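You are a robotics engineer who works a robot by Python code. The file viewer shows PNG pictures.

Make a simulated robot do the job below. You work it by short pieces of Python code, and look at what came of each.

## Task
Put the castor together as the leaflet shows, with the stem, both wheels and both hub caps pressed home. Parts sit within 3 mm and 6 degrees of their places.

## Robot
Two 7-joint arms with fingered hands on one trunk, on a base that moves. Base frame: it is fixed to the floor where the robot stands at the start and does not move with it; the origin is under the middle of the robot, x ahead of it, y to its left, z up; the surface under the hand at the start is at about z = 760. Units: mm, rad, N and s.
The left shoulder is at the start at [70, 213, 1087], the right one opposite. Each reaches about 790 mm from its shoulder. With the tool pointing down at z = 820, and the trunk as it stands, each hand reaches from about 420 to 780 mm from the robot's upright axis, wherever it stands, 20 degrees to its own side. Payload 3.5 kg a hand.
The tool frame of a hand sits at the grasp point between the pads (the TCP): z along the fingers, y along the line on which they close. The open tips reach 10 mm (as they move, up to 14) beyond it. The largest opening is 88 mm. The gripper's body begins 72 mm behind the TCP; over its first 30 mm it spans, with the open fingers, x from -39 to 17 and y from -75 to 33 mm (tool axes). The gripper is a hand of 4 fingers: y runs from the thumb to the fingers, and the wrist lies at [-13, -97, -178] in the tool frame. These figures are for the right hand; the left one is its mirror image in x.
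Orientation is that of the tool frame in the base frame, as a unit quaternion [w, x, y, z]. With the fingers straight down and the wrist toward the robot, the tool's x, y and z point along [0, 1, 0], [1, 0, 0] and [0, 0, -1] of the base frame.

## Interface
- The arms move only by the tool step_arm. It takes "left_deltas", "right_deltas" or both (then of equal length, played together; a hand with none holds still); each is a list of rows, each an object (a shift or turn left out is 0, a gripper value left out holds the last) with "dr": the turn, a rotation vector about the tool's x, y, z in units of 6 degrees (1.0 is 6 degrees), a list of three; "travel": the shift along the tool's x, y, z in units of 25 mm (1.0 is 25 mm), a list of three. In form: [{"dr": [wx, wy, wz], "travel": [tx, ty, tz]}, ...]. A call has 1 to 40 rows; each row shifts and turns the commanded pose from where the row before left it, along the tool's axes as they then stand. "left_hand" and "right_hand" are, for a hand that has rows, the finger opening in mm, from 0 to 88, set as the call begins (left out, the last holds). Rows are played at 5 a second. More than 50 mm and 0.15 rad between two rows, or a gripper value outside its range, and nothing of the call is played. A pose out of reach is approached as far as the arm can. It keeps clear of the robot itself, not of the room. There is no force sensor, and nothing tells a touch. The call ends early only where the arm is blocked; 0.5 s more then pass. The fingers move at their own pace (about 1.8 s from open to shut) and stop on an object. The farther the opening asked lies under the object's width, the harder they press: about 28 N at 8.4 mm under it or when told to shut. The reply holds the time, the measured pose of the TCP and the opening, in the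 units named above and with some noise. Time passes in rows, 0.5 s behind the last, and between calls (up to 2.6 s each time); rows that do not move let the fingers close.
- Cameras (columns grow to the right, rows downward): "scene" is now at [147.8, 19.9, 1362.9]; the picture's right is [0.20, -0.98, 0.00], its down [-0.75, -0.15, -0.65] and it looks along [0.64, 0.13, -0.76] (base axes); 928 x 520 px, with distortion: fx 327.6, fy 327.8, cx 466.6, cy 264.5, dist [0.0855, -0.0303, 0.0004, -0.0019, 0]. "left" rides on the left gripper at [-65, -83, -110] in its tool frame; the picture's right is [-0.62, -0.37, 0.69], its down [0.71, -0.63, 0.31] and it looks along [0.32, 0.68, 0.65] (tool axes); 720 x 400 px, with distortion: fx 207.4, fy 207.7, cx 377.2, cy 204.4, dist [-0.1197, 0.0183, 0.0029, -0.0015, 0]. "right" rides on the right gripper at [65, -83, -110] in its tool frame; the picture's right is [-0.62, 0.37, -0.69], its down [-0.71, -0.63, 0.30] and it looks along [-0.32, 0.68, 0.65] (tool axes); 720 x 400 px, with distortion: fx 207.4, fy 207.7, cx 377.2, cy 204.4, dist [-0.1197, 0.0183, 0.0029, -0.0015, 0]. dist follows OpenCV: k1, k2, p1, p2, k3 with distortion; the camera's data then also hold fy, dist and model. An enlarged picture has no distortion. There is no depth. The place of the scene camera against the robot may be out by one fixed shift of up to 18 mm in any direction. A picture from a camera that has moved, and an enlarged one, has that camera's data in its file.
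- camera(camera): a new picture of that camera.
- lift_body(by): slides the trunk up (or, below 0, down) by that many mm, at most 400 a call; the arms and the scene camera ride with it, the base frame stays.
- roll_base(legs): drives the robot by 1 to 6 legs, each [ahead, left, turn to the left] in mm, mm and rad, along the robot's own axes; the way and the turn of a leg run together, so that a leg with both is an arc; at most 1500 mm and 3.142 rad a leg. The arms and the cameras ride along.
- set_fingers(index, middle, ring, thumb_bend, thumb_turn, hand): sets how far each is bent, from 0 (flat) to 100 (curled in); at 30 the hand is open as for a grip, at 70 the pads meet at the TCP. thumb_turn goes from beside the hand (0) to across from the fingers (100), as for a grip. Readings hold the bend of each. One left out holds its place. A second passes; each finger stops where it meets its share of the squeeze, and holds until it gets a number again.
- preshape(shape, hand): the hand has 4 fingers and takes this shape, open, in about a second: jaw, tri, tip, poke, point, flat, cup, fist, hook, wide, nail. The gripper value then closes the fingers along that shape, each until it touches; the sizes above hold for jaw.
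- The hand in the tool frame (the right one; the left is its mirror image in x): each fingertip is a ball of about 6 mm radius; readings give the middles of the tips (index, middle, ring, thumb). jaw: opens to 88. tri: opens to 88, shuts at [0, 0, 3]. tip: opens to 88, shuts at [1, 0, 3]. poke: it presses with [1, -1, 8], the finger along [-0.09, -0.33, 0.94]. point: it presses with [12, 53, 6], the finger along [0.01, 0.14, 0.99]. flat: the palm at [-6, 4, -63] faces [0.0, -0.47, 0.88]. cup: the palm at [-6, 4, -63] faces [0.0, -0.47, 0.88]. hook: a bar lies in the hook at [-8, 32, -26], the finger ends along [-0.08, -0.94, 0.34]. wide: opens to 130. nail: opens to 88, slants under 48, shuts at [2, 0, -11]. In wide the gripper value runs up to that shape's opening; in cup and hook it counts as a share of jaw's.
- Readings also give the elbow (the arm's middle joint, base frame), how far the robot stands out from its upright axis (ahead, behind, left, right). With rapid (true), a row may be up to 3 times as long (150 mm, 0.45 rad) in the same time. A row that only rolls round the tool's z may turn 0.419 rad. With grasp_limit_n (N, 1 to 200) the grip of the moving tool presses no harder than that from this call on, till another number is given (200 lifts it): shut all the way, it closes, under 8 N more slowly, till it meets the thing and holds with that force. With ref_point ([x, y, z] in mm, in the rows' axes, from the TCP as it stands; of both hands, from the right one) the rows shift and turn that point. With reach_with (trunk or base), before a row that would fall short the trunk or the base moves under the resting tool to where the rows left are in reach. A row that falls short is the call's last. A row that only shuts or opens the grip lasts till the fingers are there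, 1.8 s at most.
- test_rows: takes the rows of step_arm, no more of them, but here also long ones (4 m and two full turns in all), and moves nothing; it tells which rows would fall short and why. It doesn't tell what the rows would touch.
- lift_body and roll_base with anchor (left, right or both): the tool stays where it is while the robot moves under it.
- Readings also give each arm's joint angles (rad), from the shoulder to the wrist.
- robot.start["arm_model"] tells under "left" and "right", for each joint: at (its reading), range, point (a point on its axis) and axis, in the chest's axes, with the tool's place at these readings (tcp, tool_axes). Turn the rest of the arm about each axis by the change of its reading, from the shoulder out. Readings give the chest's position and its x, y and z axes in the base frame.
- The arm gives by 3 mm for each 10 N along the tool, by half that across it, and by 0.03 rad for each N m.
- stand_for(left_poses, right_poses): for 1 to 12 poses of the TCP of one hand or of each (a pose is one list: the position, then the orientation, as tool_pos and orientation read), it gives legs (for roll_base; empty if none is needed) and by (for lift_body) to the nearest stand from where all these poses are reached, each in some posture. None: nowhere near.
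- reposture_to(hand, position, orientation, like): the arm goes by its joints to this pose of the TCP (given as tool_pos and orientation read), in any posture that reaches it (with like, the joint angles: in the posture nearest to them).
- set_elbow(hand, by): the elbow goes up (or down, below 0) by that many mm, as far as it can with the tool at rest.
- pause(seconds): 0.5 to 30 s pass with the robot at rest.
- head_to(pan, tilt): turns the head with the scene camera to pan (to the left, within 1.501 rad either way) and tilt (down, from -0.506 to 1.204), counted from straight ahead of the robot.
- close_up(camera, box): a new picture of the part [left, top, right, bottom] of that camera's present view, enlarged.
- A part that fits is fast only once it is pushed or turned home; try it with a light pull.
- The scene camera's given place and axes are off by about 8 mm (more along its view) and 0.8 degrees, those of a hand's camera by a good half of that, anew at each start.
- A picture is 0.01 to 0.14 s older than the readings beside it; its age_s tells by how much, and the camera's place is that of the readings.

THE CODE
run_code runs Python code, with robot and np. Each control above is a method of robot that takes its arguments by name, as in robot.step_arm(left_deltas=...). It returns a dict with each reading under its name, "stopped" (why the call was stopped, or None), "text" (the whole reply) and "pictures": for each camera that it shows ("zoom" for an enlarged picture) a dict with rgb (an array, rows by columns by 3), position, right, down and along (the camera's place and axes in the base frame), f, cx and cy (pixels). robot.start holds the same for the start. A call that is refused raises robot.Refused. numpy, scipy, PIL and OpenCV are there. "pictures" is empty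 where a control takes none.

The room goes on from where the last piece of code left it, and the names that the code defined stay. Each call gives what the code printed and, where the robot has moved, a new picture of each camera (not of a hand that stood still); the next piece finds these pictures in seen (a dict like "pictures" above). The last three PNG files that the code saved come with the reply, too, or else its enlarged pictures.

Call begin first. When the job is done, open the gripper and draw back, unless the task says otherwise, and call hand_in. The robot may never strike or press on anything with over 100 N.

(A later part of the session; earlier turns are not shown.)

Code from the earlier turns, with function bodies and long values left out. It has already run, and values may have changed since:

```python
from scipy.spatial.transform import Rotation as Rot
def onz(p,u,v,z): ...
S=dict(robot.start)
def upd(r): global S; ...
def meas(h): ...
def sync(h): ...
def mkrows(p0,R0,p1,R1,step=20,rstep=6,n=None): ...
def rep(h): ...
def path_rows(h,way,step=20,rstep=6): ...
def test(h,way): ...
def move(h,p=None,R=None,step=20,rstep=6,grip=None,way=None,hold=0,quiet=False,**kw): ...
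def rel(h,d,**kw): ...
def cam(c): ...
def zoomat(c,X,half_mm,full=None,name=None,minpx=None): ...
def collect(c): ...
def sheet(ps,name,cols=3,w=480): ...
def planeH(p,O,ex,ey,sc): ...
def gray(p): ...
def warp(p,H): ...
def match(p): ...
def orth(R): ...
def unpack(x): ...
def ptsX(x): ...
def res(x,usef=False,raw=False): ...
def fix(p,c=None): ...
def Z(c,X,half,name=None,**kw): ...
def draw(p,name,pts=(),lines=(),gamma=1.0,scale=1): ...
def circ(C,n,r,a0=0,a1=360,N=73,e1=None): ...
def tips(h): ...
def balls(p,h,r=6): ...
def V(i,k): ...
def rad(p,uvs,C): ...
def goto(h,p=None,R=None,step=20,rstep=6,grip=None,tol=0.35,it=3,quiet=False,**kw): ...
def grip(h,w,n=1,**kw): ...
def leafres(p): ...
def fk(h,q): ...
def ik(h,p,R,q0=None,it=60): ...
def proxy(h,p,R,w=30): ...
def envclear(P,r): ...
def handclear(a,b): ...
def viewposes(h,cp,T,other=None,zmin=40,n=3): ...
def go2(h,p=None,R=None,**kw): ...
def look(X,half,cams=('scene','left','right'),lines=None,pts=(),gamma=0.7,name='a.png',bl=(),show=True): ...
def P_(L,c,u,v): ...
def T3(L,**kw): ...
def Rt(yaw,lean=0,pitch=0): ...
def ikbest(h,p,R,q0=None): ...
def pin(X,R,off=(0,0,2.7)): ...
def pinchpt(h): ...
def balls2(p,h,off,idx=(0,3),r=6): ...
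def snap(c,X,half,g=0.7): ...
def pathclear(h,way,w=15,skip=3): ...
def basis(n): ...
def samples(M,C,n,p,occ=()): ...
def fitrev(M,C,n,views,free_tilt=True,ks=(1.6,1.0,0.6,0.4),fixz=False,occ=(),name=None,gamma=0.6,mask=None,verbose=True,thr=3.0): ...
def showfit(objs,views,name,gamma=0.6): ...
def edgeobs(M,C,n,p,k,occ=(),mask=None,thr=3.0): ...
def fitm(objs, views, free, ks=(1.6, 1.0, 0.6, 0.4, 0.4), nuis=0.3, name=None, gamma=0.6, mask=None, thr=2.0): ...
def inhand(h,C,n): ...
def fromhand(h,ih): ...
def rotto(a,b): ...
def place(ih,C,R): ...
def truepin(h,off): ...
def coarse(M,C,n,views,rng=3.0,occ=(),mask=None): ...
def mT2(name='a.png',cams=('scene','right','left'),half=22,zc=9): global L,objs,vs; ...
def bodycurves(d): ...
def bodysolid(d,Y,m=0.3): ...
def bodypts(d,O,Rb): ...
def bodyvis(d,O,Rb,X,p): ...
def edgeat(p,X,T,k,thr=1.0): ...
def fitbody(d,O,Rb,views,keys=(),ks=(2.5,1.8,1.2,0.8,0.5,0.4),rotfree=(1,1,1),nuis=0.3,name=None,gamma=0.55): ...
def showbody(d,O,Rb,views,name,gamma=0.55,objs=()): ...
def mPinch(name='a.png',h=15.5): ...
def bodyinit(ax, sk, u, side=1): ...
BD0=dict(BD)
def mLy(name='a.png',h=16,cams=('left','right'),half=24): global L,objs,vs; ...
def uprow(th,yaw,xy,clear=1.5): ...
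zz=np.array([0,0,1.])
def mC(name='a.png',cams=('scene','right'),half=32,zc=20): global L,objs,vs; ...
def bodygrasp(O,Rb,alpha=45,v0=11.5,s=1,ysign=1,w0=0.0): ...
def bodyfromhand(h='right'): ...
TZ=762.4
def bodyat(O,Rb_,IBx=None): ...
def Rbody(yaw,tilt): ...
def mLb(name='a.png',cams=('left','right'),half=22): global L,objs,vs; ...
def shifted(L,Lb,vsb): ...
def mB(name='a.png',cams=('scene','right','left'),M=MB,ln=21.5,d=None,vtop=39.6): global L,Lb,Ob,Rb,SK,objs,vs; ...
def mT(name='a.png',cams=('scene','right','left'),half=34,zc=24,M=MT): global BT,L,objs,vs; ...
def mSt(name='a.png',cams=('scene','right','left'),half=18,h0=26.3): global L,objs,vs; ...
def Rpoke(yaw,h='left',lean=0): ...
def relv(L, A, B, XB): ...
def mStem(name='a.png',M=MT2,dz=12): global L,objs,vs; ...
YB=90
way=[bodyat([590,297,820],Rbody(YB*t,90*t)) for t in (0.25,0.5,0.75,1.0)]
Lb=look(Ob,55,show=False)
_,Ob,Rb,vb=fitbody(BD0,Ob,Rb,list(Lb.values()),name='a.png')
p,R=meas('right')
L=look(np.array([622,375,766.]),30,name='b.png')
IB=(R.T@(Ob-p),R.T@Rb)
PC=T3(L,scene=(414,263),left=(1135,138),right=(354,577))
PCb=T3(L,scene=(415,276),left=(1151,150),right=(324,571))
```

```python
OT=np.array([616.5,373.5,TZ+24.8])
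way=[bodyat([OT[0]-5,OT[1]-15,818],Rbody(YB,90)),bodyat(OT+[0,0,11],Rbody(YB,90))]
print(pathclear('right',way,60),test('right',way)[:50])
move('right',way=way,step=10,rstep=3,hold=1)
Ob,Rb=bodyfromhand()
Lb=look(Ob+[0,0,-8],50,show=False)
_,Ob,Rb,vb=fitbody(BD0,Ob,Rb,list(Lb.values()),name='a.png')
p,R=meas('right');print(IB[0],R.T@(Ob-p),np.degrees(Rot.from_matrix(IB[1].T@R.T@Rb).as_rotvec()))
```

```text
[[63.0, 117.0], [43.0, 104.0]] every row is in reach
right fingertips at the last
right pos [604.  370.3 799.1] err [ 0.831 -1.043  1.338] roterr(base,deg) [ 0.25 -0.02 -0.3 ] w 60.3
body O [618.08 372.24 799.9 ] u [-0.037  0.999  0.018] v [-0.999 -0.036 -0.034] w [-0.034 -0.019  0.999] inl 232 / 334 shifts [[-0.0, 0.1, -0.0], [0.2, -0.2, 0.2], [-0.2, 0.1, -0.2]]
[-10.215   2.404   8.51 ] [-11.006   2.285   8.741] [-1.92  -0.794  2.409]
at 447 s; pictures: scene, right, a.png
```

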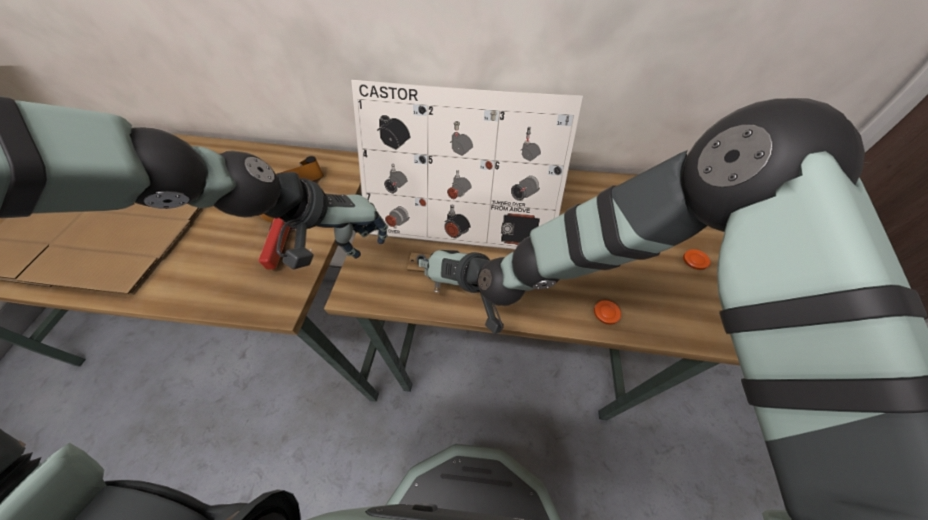

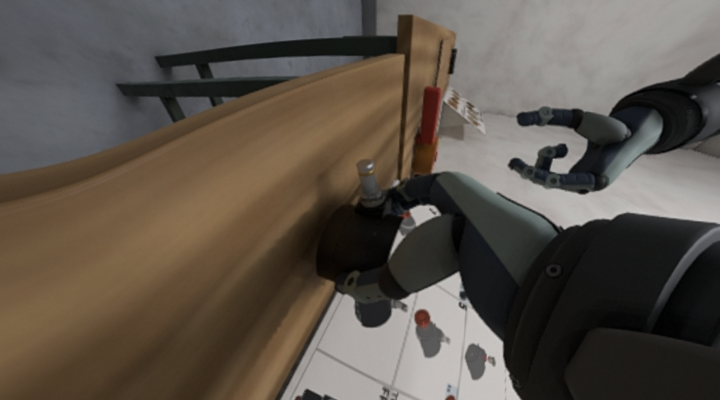

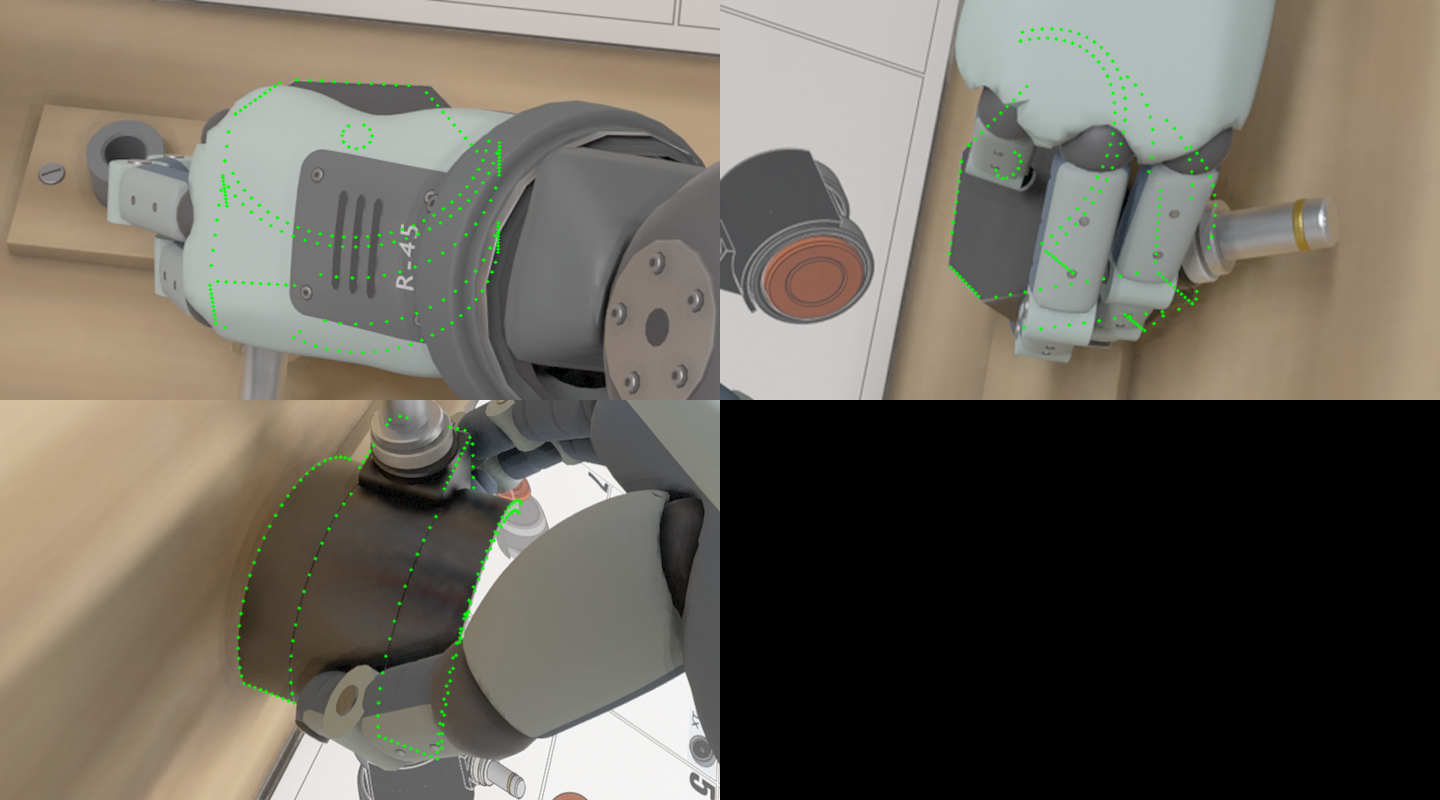

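```python
IB=(R.T@(Ob-p),R.T@Rb)
rel('right',[-1,0.7,-11],step=4,hold=1)
Ob,Rb=bodyfromhand()
Lb=look(Ob+[0,0,-8],50,show=False)
_,Ob,Rb,vb=fitbody(BD0,Ob,Rb,list(Lb.values()),name='a.png')
p,R=meas('right');print(IB[0],R.T@(Ob-p),np.degrees(Rot.from_matrix(IB[1].T@R.T@Rb).as_rotvec()))
L=look(Ob+[-25,10,-22],22,cams=('right','left'),name='b.png',gamma=0.5)
```

```text
right pos [601.8 371.8 789.8] err [-0.369 -0.243  3.038] roterr(base,deg) [ 0.25 -0.13 -0.3 ] w 60.3
body O [616.39 373.78 790.41] u [-0.015  1.     0.008] v [-1.    -0.015 -0.023] w [-0.023 -0.008  1.   ] inl 229 / 322 shifts [[-0.2, -0.0, -0.1], [0.3, 0.5, 0.0], [-0.2, -0.4, 0.1]]
[-11.006   2.285   8.741] [-11.235   2.33    9.24 ] [ 0.737  0.596 -1.229]
at 448 s; pictures: scene, right, a.png, b.png
```

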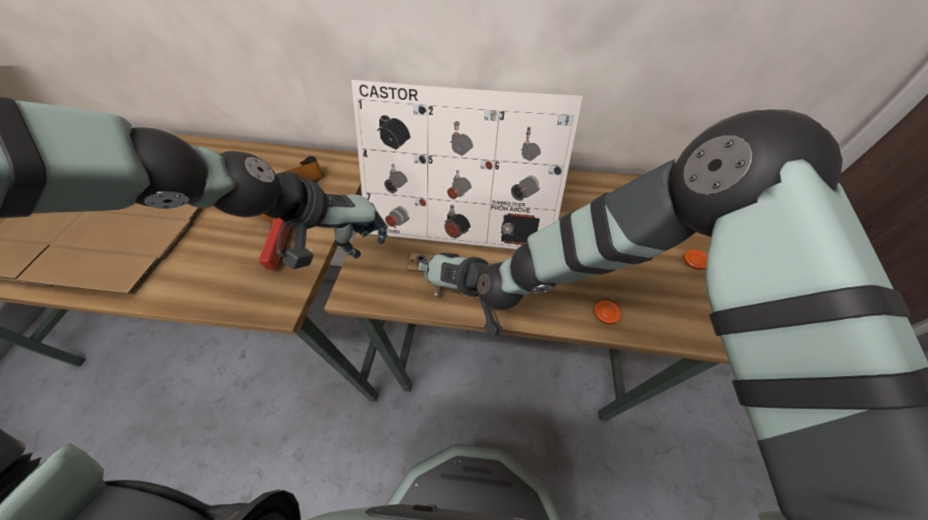

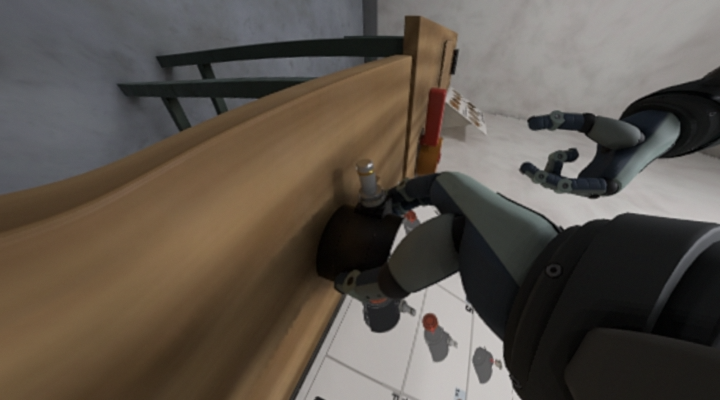

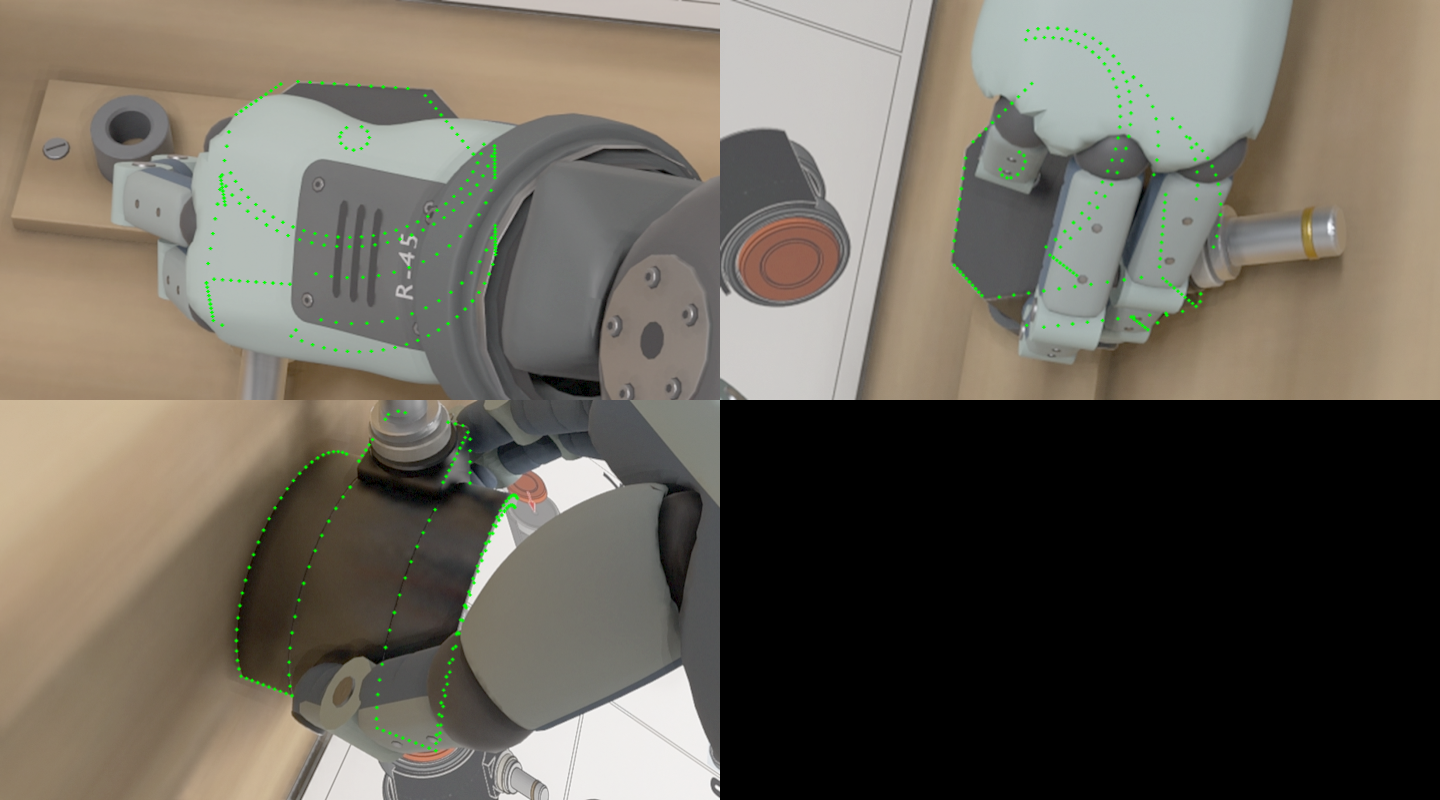

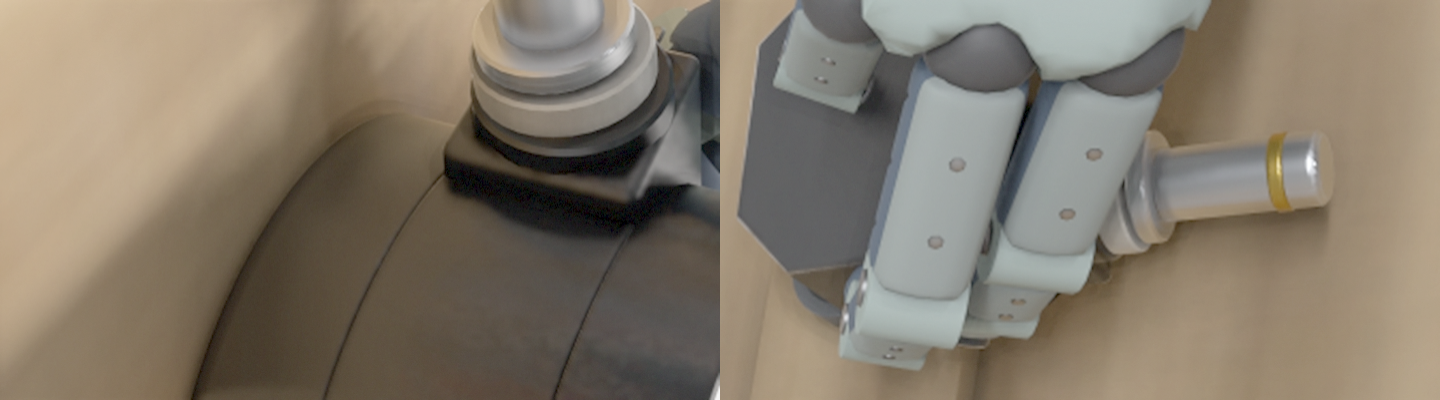

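```python
rel('right',[0,0,-1.2],hold=1)
print(((tips('right')-Ob)@Rb).round(1))
grip('right',66,3);grip('right',76,3)
print(((tips('right')-Ob)@Rb).round(1))
Lb=look(Ob+[0,0,-8],50,show=False)
_,Ob,Rb,vb=fitbody(BD0,Ob,Rb,list(Lb.values()),name='a.png')
```

```text
right pos [601.6 371.6 789.7] err [-0.569 -0.443  4.138] roterr(base,deg) [ 0.25  0.08 -0.3 ] w 60.3
[[ 35.4  16.6  -7.3]
 [ 35.5   4.5   3.3]
 [ -5.5  34.7  55.6]
 [-35.9  14.1  -3.1]]
right w 67.0 [[6.7, 39.1, 4.5], [-8.3, 39.6, 3.1], [-21.5, -6.1, -48.7], [0.1, -39.3, 3.5]] [40.0, 40.0, 97.0, 40.0, 99.0]
right w 76.5 [[6.7, 44.4, 4.2], [-6.5, 44.1, 3.4], [-20.8, -6.1, -46.0], [1.1, -44.1, 2.6]] [35.0, 35.0, 95.0, 36.0, 98.0]
[[ 42.5  15.5  -7.7]
 [ 41.7   6.    1.4]
 [ -8.   28.8  48. ]
 [-46.1  15.7  -3.6]]
body O [615.74 373.75 790.69] u [-0.019  1.    -0.019] v [-0.999 -0.02  -0.035] w [-0.035  0.019  0.999] inl 225 / 313 shifts [[0.0, 0.1, 0.0], [0.2, 0.3, 0.0], [-0.2, -0.4, -0.0]]
at 451 s; pictures: scene, right, a.png
```

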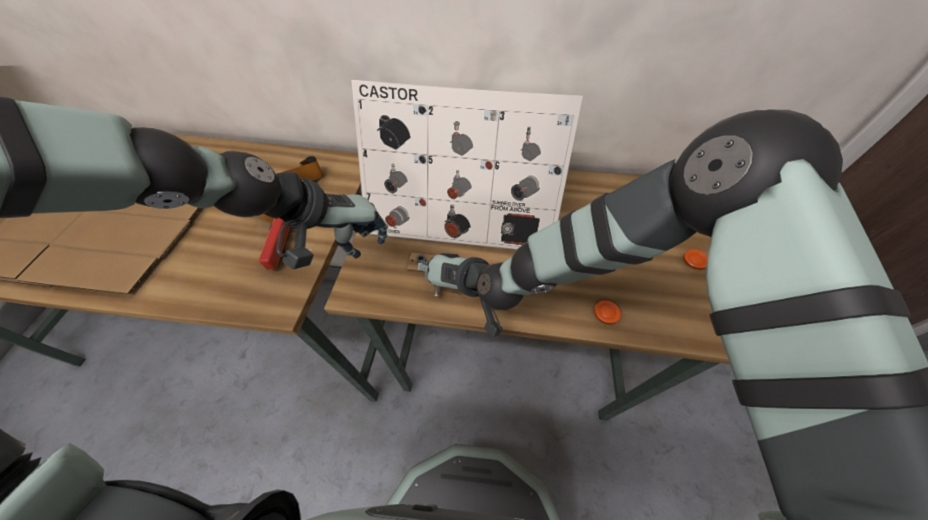

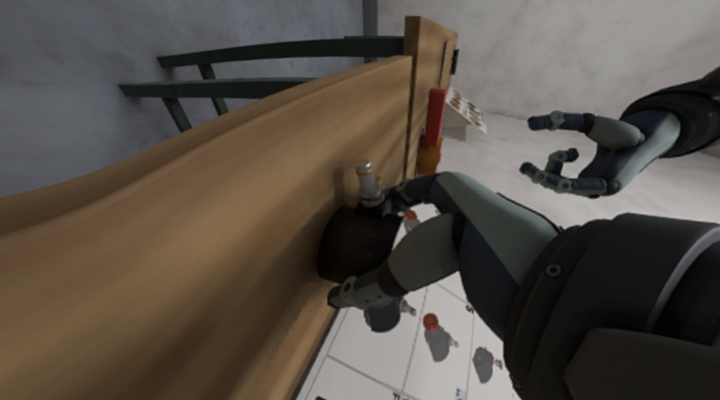

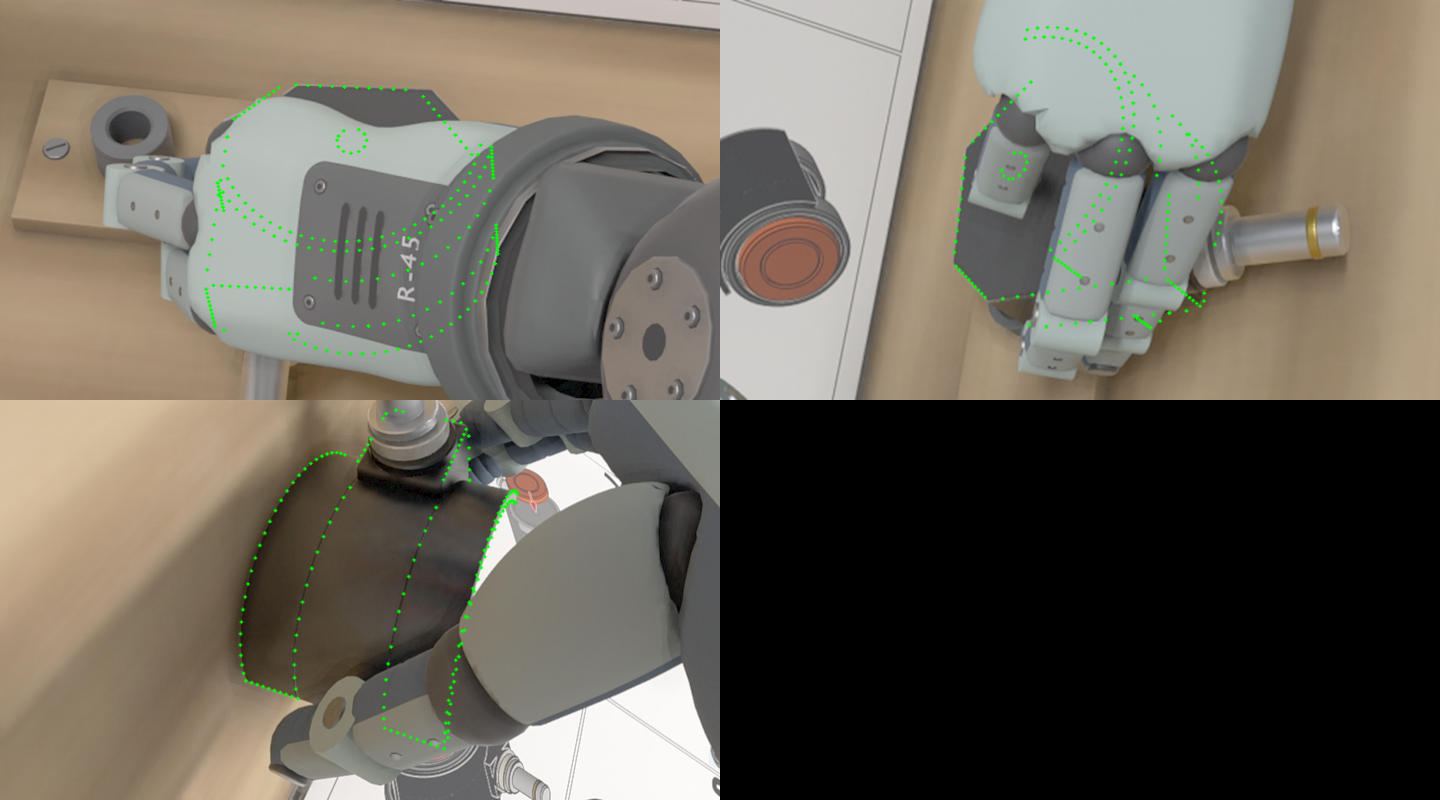

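```python
rel('right',[0,0,45],step=8)
way=[(np.array([590,330,880.]),None),(np.array([600,230,880.]),Rt(70))]
print(pathclear('right',way,76),test('right',way)[:50])
move('right',way=way,step=20)
Lb=look(Ob+[0,0,0],50,show=False)
_,Ob,Rb,vb=fitbody(BD0,Ob,Rb,list(Lb.values()),name='a.png')
```

```text
right pos [602.5 371.6 836.3] err [ 0.331 -0.443  5.738] roterr(base,deg) [ 0.25  0.08 -0.3 ] w 76.5
[[76.0, 121.0], [125.0, 105.0]] every row is in reach
right fingertips at the last
right pos [600.3 228.6 879. ] err [ 0.3 -1.4 -1. ] roterr(base,deg) [ 0.11 -0.02 -0.04] w 76.5
body O [617.76 371.47 788.64] u [-0.032  0.999 -0.022] v [-0.999 -0.032 -0.033] w [-0.034  0.021  0.999] inl 466 / 603 shifts [[0.2, 0.9, 0.2], [0.3, -0.1, 0.4], [-0.6, -0.7, -0.7]]
at 455 s; pictures: scene, right, a.png
```

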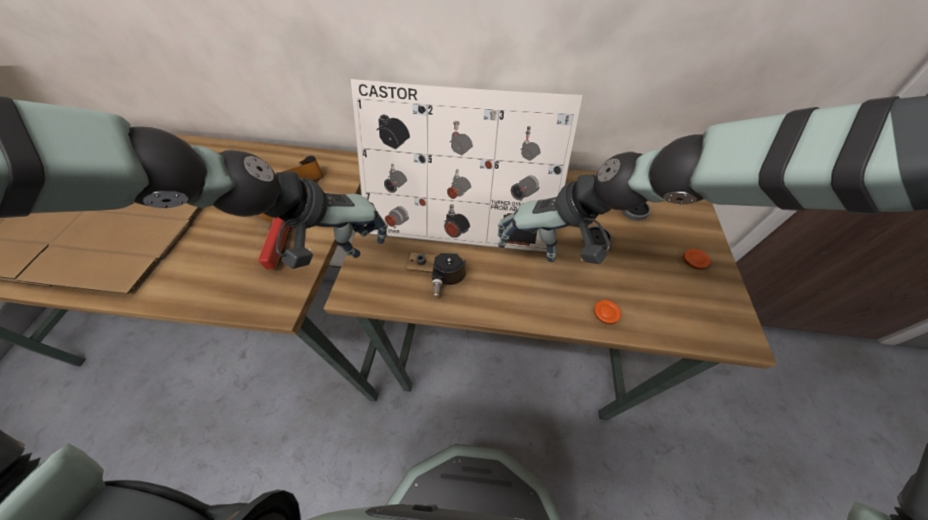

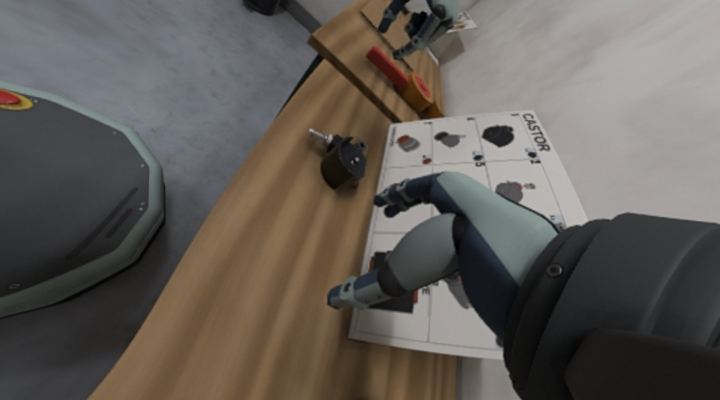

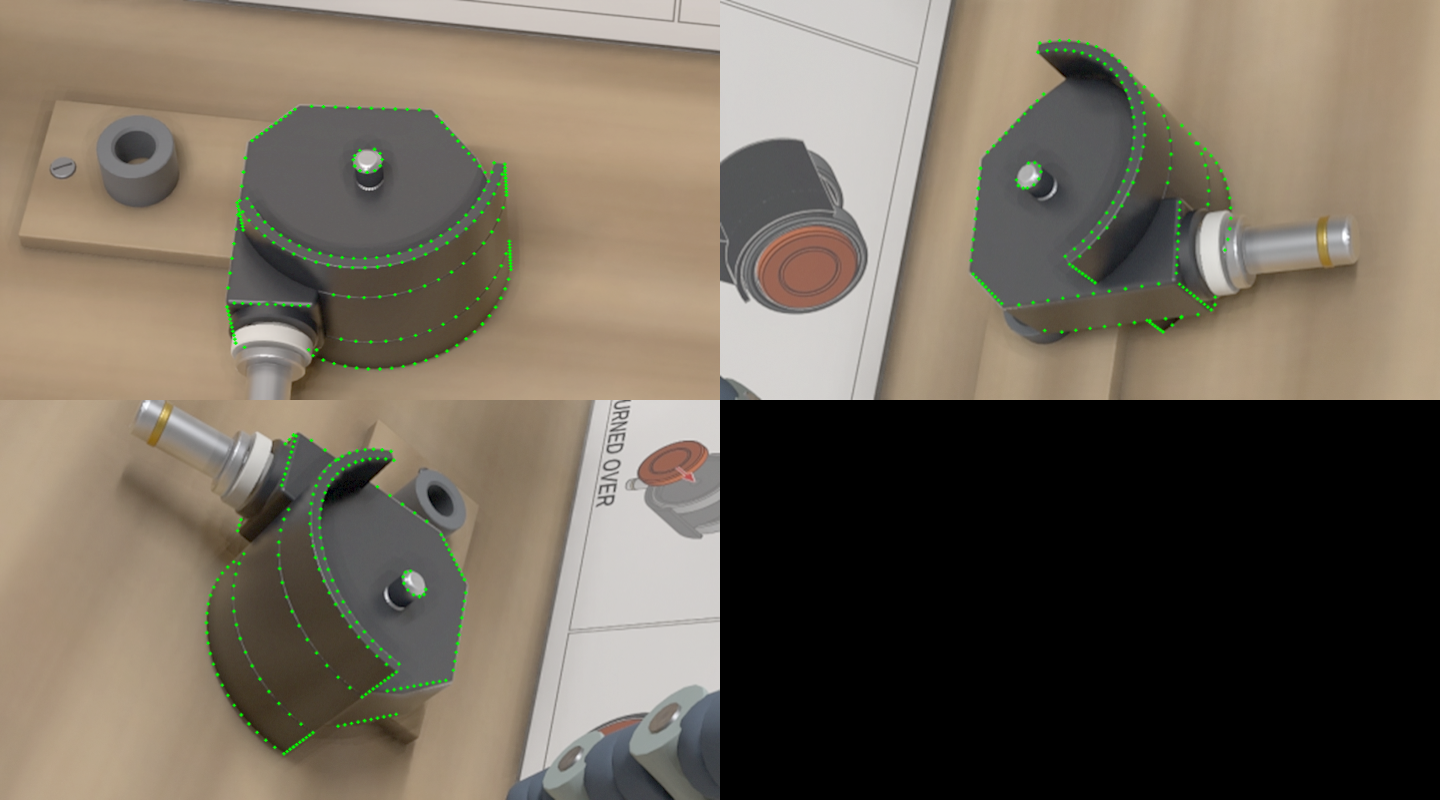

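```python
OB1,RB1=Ob.copy(),Rb.copy()
upd(robot.preshape(shape='tip',hand='right'))
W1=np.array([730.8,54,TZ+15])
RW=Rt(50)
sync('right')
way=[(np.array([660,110,870.]),RW),(pin(W1+[0,0,45],RW),RW)]
print(pathclear('right',way,80),test('right',way)[:50])
move('right',way=way,step=20,grip=78,hold=1)
L=look(W1+[0,0,-5],38,cams=('scene','right'),gamma=0.6,lines=[circ(W1,30),circ(W1,26.5),circ(W1-[0,0,5],3.5)] if False else None)
```

```text
[[122.0, 30.0], [77.0, 6.0]] every row is in reach
right fingertips at the last
right pos [728.9  52.9 827.1] err [-1.9 -1.1  2. ] roterr(base,deg) [-0.11  0.04  0.23] w 78.1
at 460 s; pictures: scene, right, a.png
```

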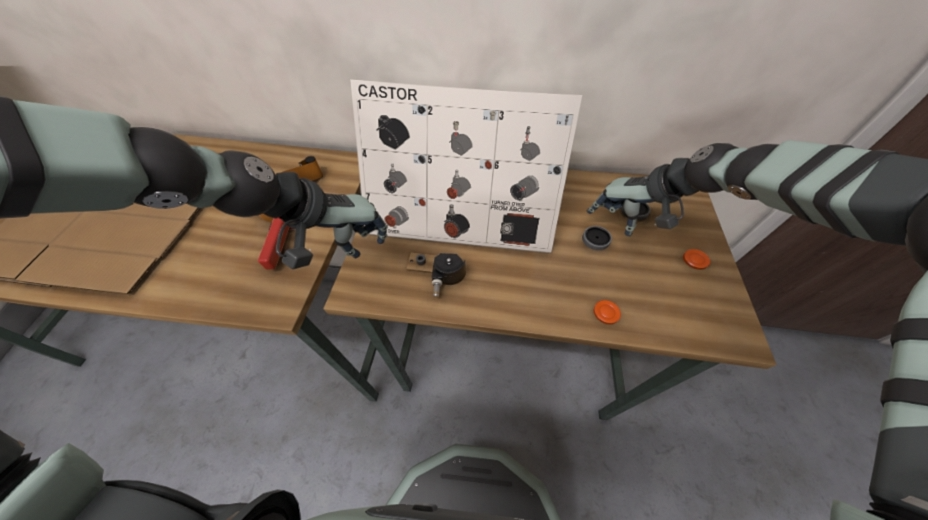

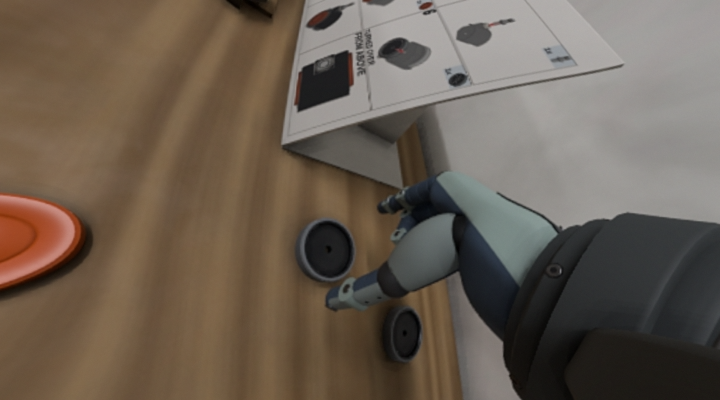

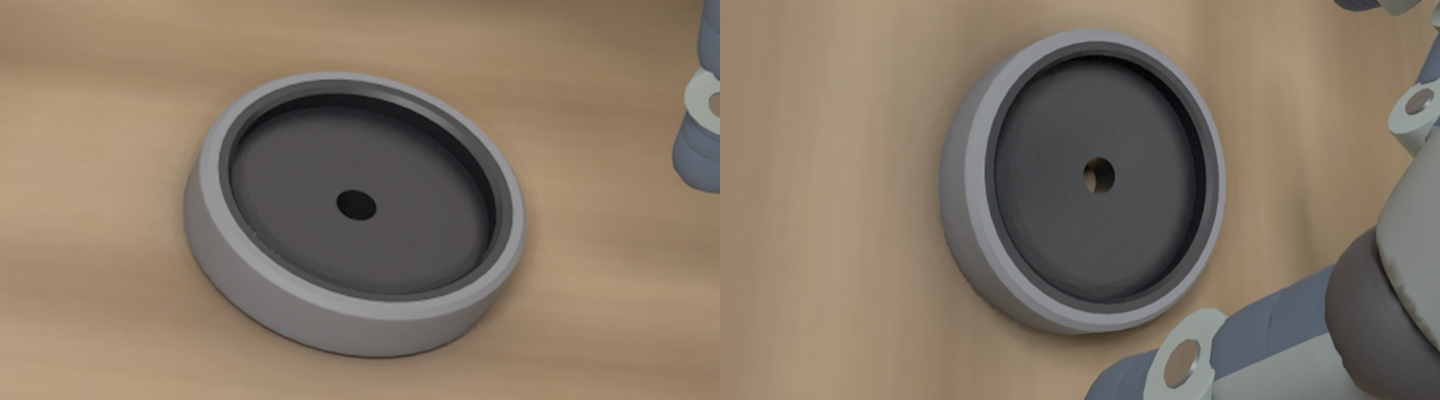

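```python
MW={'circ':[(26.4,0),(30,-1.5),(24.6,-1.7),(3.8,-5.3),(30,-13.5)],'sil':[(30,-2,-13)],'solid':[(26.4,29.0,0,-1.5),(24.7,30,-1.6,-15),(4,25,-5.4,-15)]}
V_=list(L.values())
C_=coarse(MW,W1,zz,V_,5)
objs,vs=fitm([(MW,C_,zz)],V_,['xyz'],name='a.png',gamma=0.6)
```

```text
 obj 0 C [731.18  55.56 777.07] n [-0.  0.  1.] inl ['233/365', '240/359']
 view shifts [[0.8, 0.9, 0.4], [-0.8, -0.9, -0.4]]
at 460 s; pictures: a.png
```

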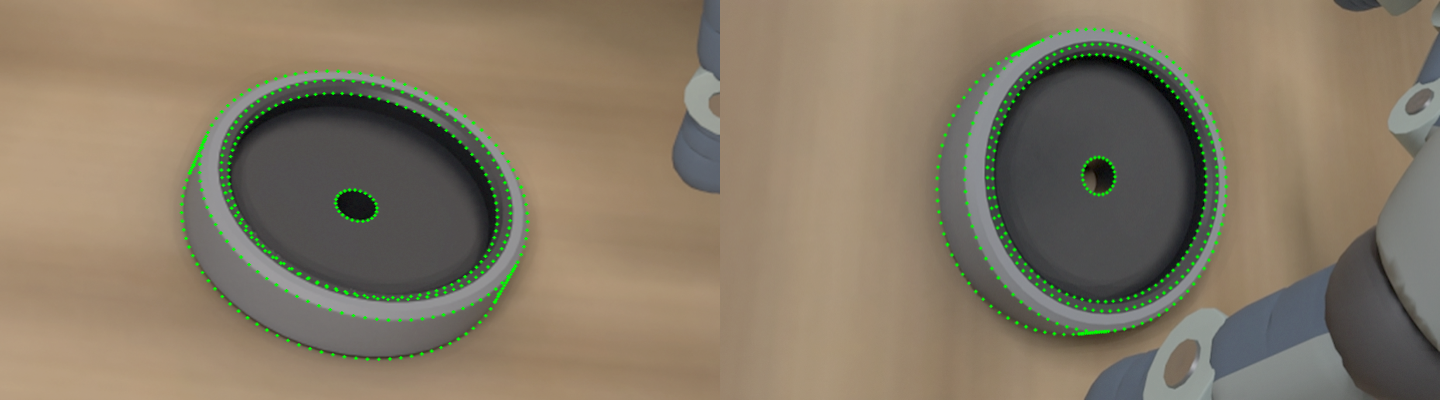

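```python
def refine(M,C,n,views,k=0.7):
    out=[]
    for (r,h) in M['circ']:
        for _ in range(3):
            A=[];b=[]
            for p in views:
                X,N,t,w=edgeobs({'circ':[(r,h)],'sil':[],'solid':M['solid']},C,n,p,k)
                rad=X-C-np.outer((X-C)@n,n);rad/=np.linalg.norm(rad,axis=1)[:,None]+1e-9
                A.append(np.c_[(N*rad).sum(1),N@n]*w[:,None]);b.append(t*w)
            A=np.vstack(A);b=np.concatenate(b);x=np.linalg.solve(A.T@A+0.3*np.eye(2),A.T@b);r+=x[0];h+=x[1]
        out.append((round(r,2),round(h,2)))
    return out
print(refine(MW,objs[0][1],zz,vs))
print(leafres(fix(cam('scene'),'scene')))
W1=objs[0][1].copy()
PR=np.array([0.8,0,2.8])
pg=pin(W1+[0,0,-5.5],RW,PR)
way=[(pg+[0,0,14],RW)]
print(pathclear('right',way,80))
move('right',way=way,step=12,hold=1)
L=look(W1+[0,0,0],46,cams=('scene','right','left'),bl=('right',))
```

```text
[(np.float64(26.92), np.float64(-0.14)), (np.float64(29.95), np.float64(-1.64)), (np.float64(24.71), np.float64(-2.02)), (np.float64(3.65), np.float64(-5.14)), (np.float64(30.03), np.float64(-13.45))]
(array([-0.387, -0.475, -0.519]), 86)
[[40.0, 39.0]]
right pos [732.5  55.3 789.6] err [0.704 0.252 1.232] roterr(base,deg) [-0.11  0.04  0.12] w 78.1
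at 461 s; pictures: scene, right, a.png
```

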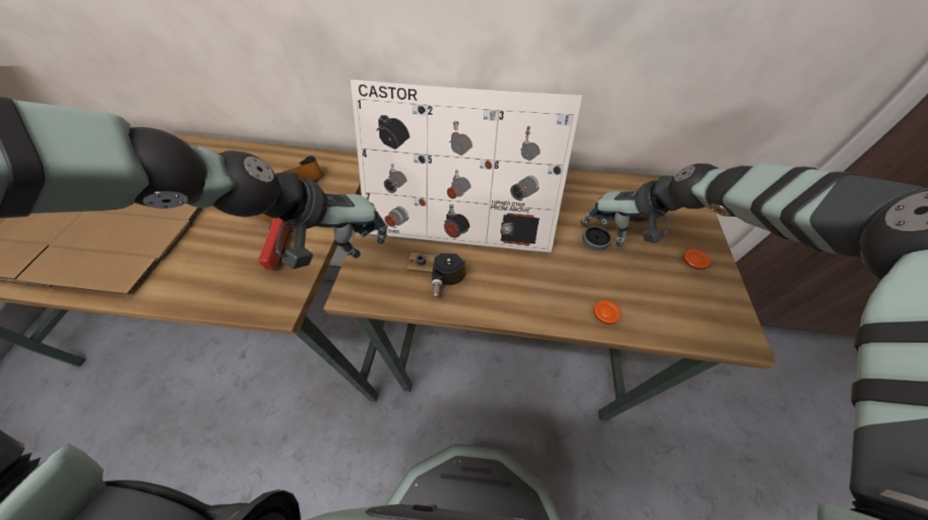

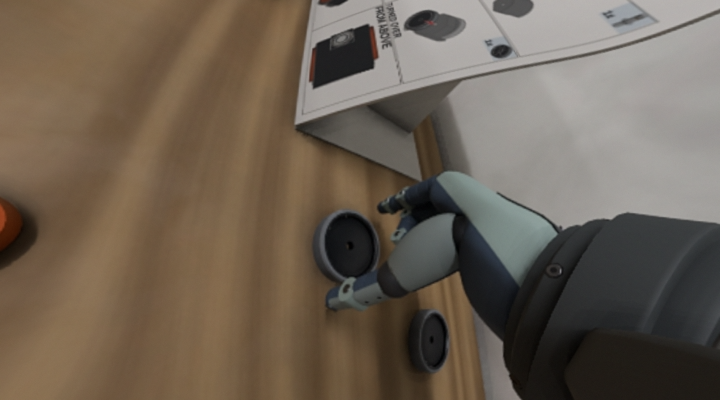

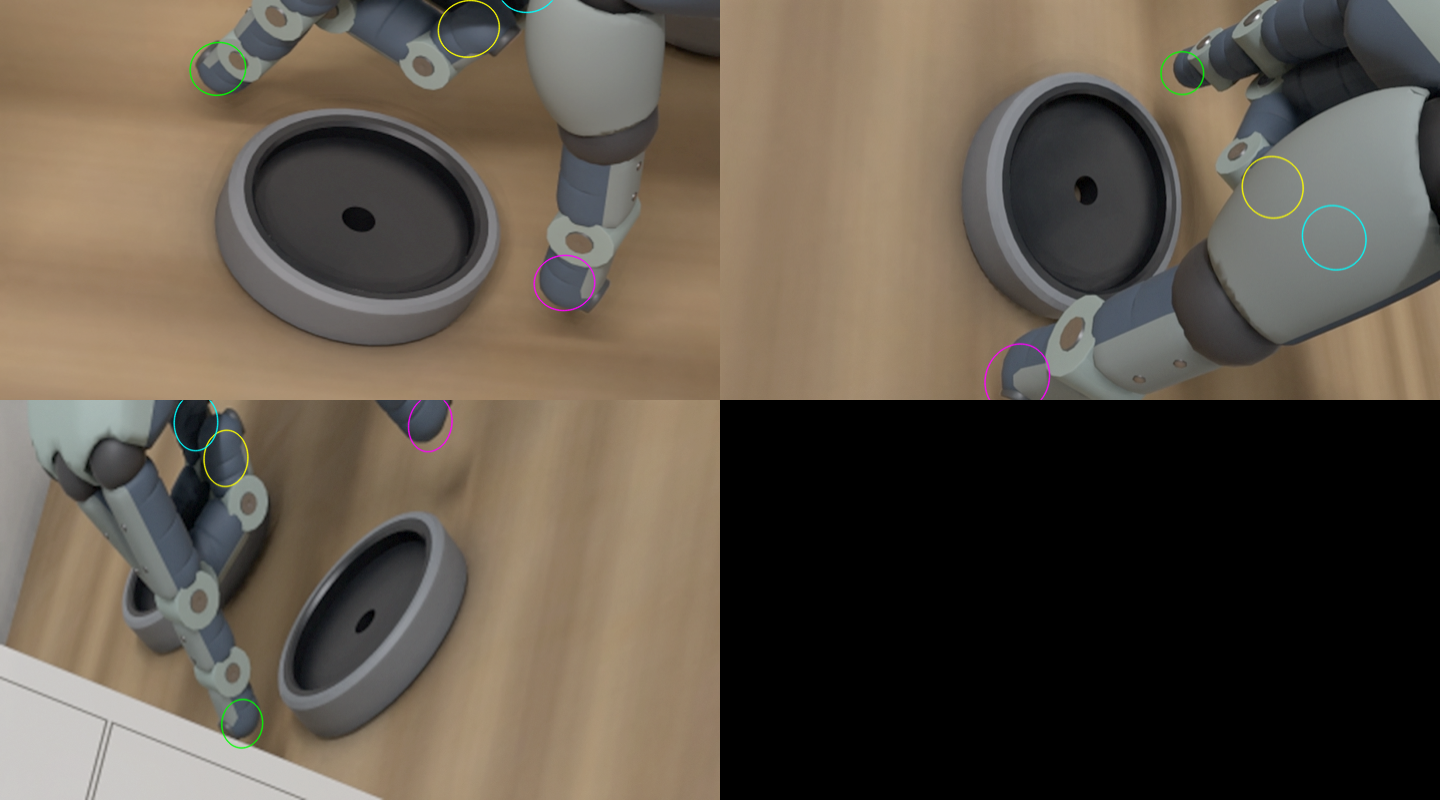

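```python
MW={'circ':[(26.9,-0.1),(29.95,-1.6),(24.7,-2.0),(3.65,-5.15),(30,-13.45)],'sil':[(30,-2,-13)],'solid':[(26.9,29.0,0,-1.5),(24.8,30,-1.9,-15),(4,25,-5.3,-15)]}
rel('right',[0,0,-14.5],step=5,hold=1)
grip('right',67,3)
def mW(W,name='a.png',cams=('scene','right','left'),free='xyz',n=zz,M=None,half=42,rng=4):
    global objs,vs,L
    M=M or MW
    L=look(W-5*n,half,cams=cams,show=False);V_=list(L.values())
    C_=coarse(M,W,n,V_,rng)
    objs,vs=fitm([(M,C_,n)],V_,[free],ks=(2.2,1.6,1.0,0.6,0.4,0.4),name=name)
    return objs[0][1],objs[0][2]
C_,n_=mW(W1)
t=tips('right');mid=(t[0]+t[3])/2;print('wheel top - pinch mid (tool)',meas('right')[1].T@(C_-mid))
L=look(W1+[0,0,-4],42,cams=('scene','right','left'),bl=('right',),name='b.png')
```

```text
right pos [731.8  55.6 775.7] err [0.004 0.552 1.832] roterr(base,deg) [-0.11  0.04  0.12] w 78.1
right w 68.7 [[-0.5, 39.6, 4.2], [-7.5, -3.1, -39.8], [-20.8, -6.1, -46.0], [0.0, -39.9, 2.6]] [39.0, 93.0, 95.0, 39.0, 100.0]
 obj 0 C [731.52  55.88 777.08] n [0. 0. 1.] inl ['288/346', '92/198', '223/303']
 view shifts [[0.5, 0.3, 0.3], [-0.2, -0.1, -0.1], [-0.3, -0.2, -0.2]]
wheel top - pinch mid (tool) [ 0.897  0.486 -4.683]
at 464 s; pictures: scene, right, a.png, b.png
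```

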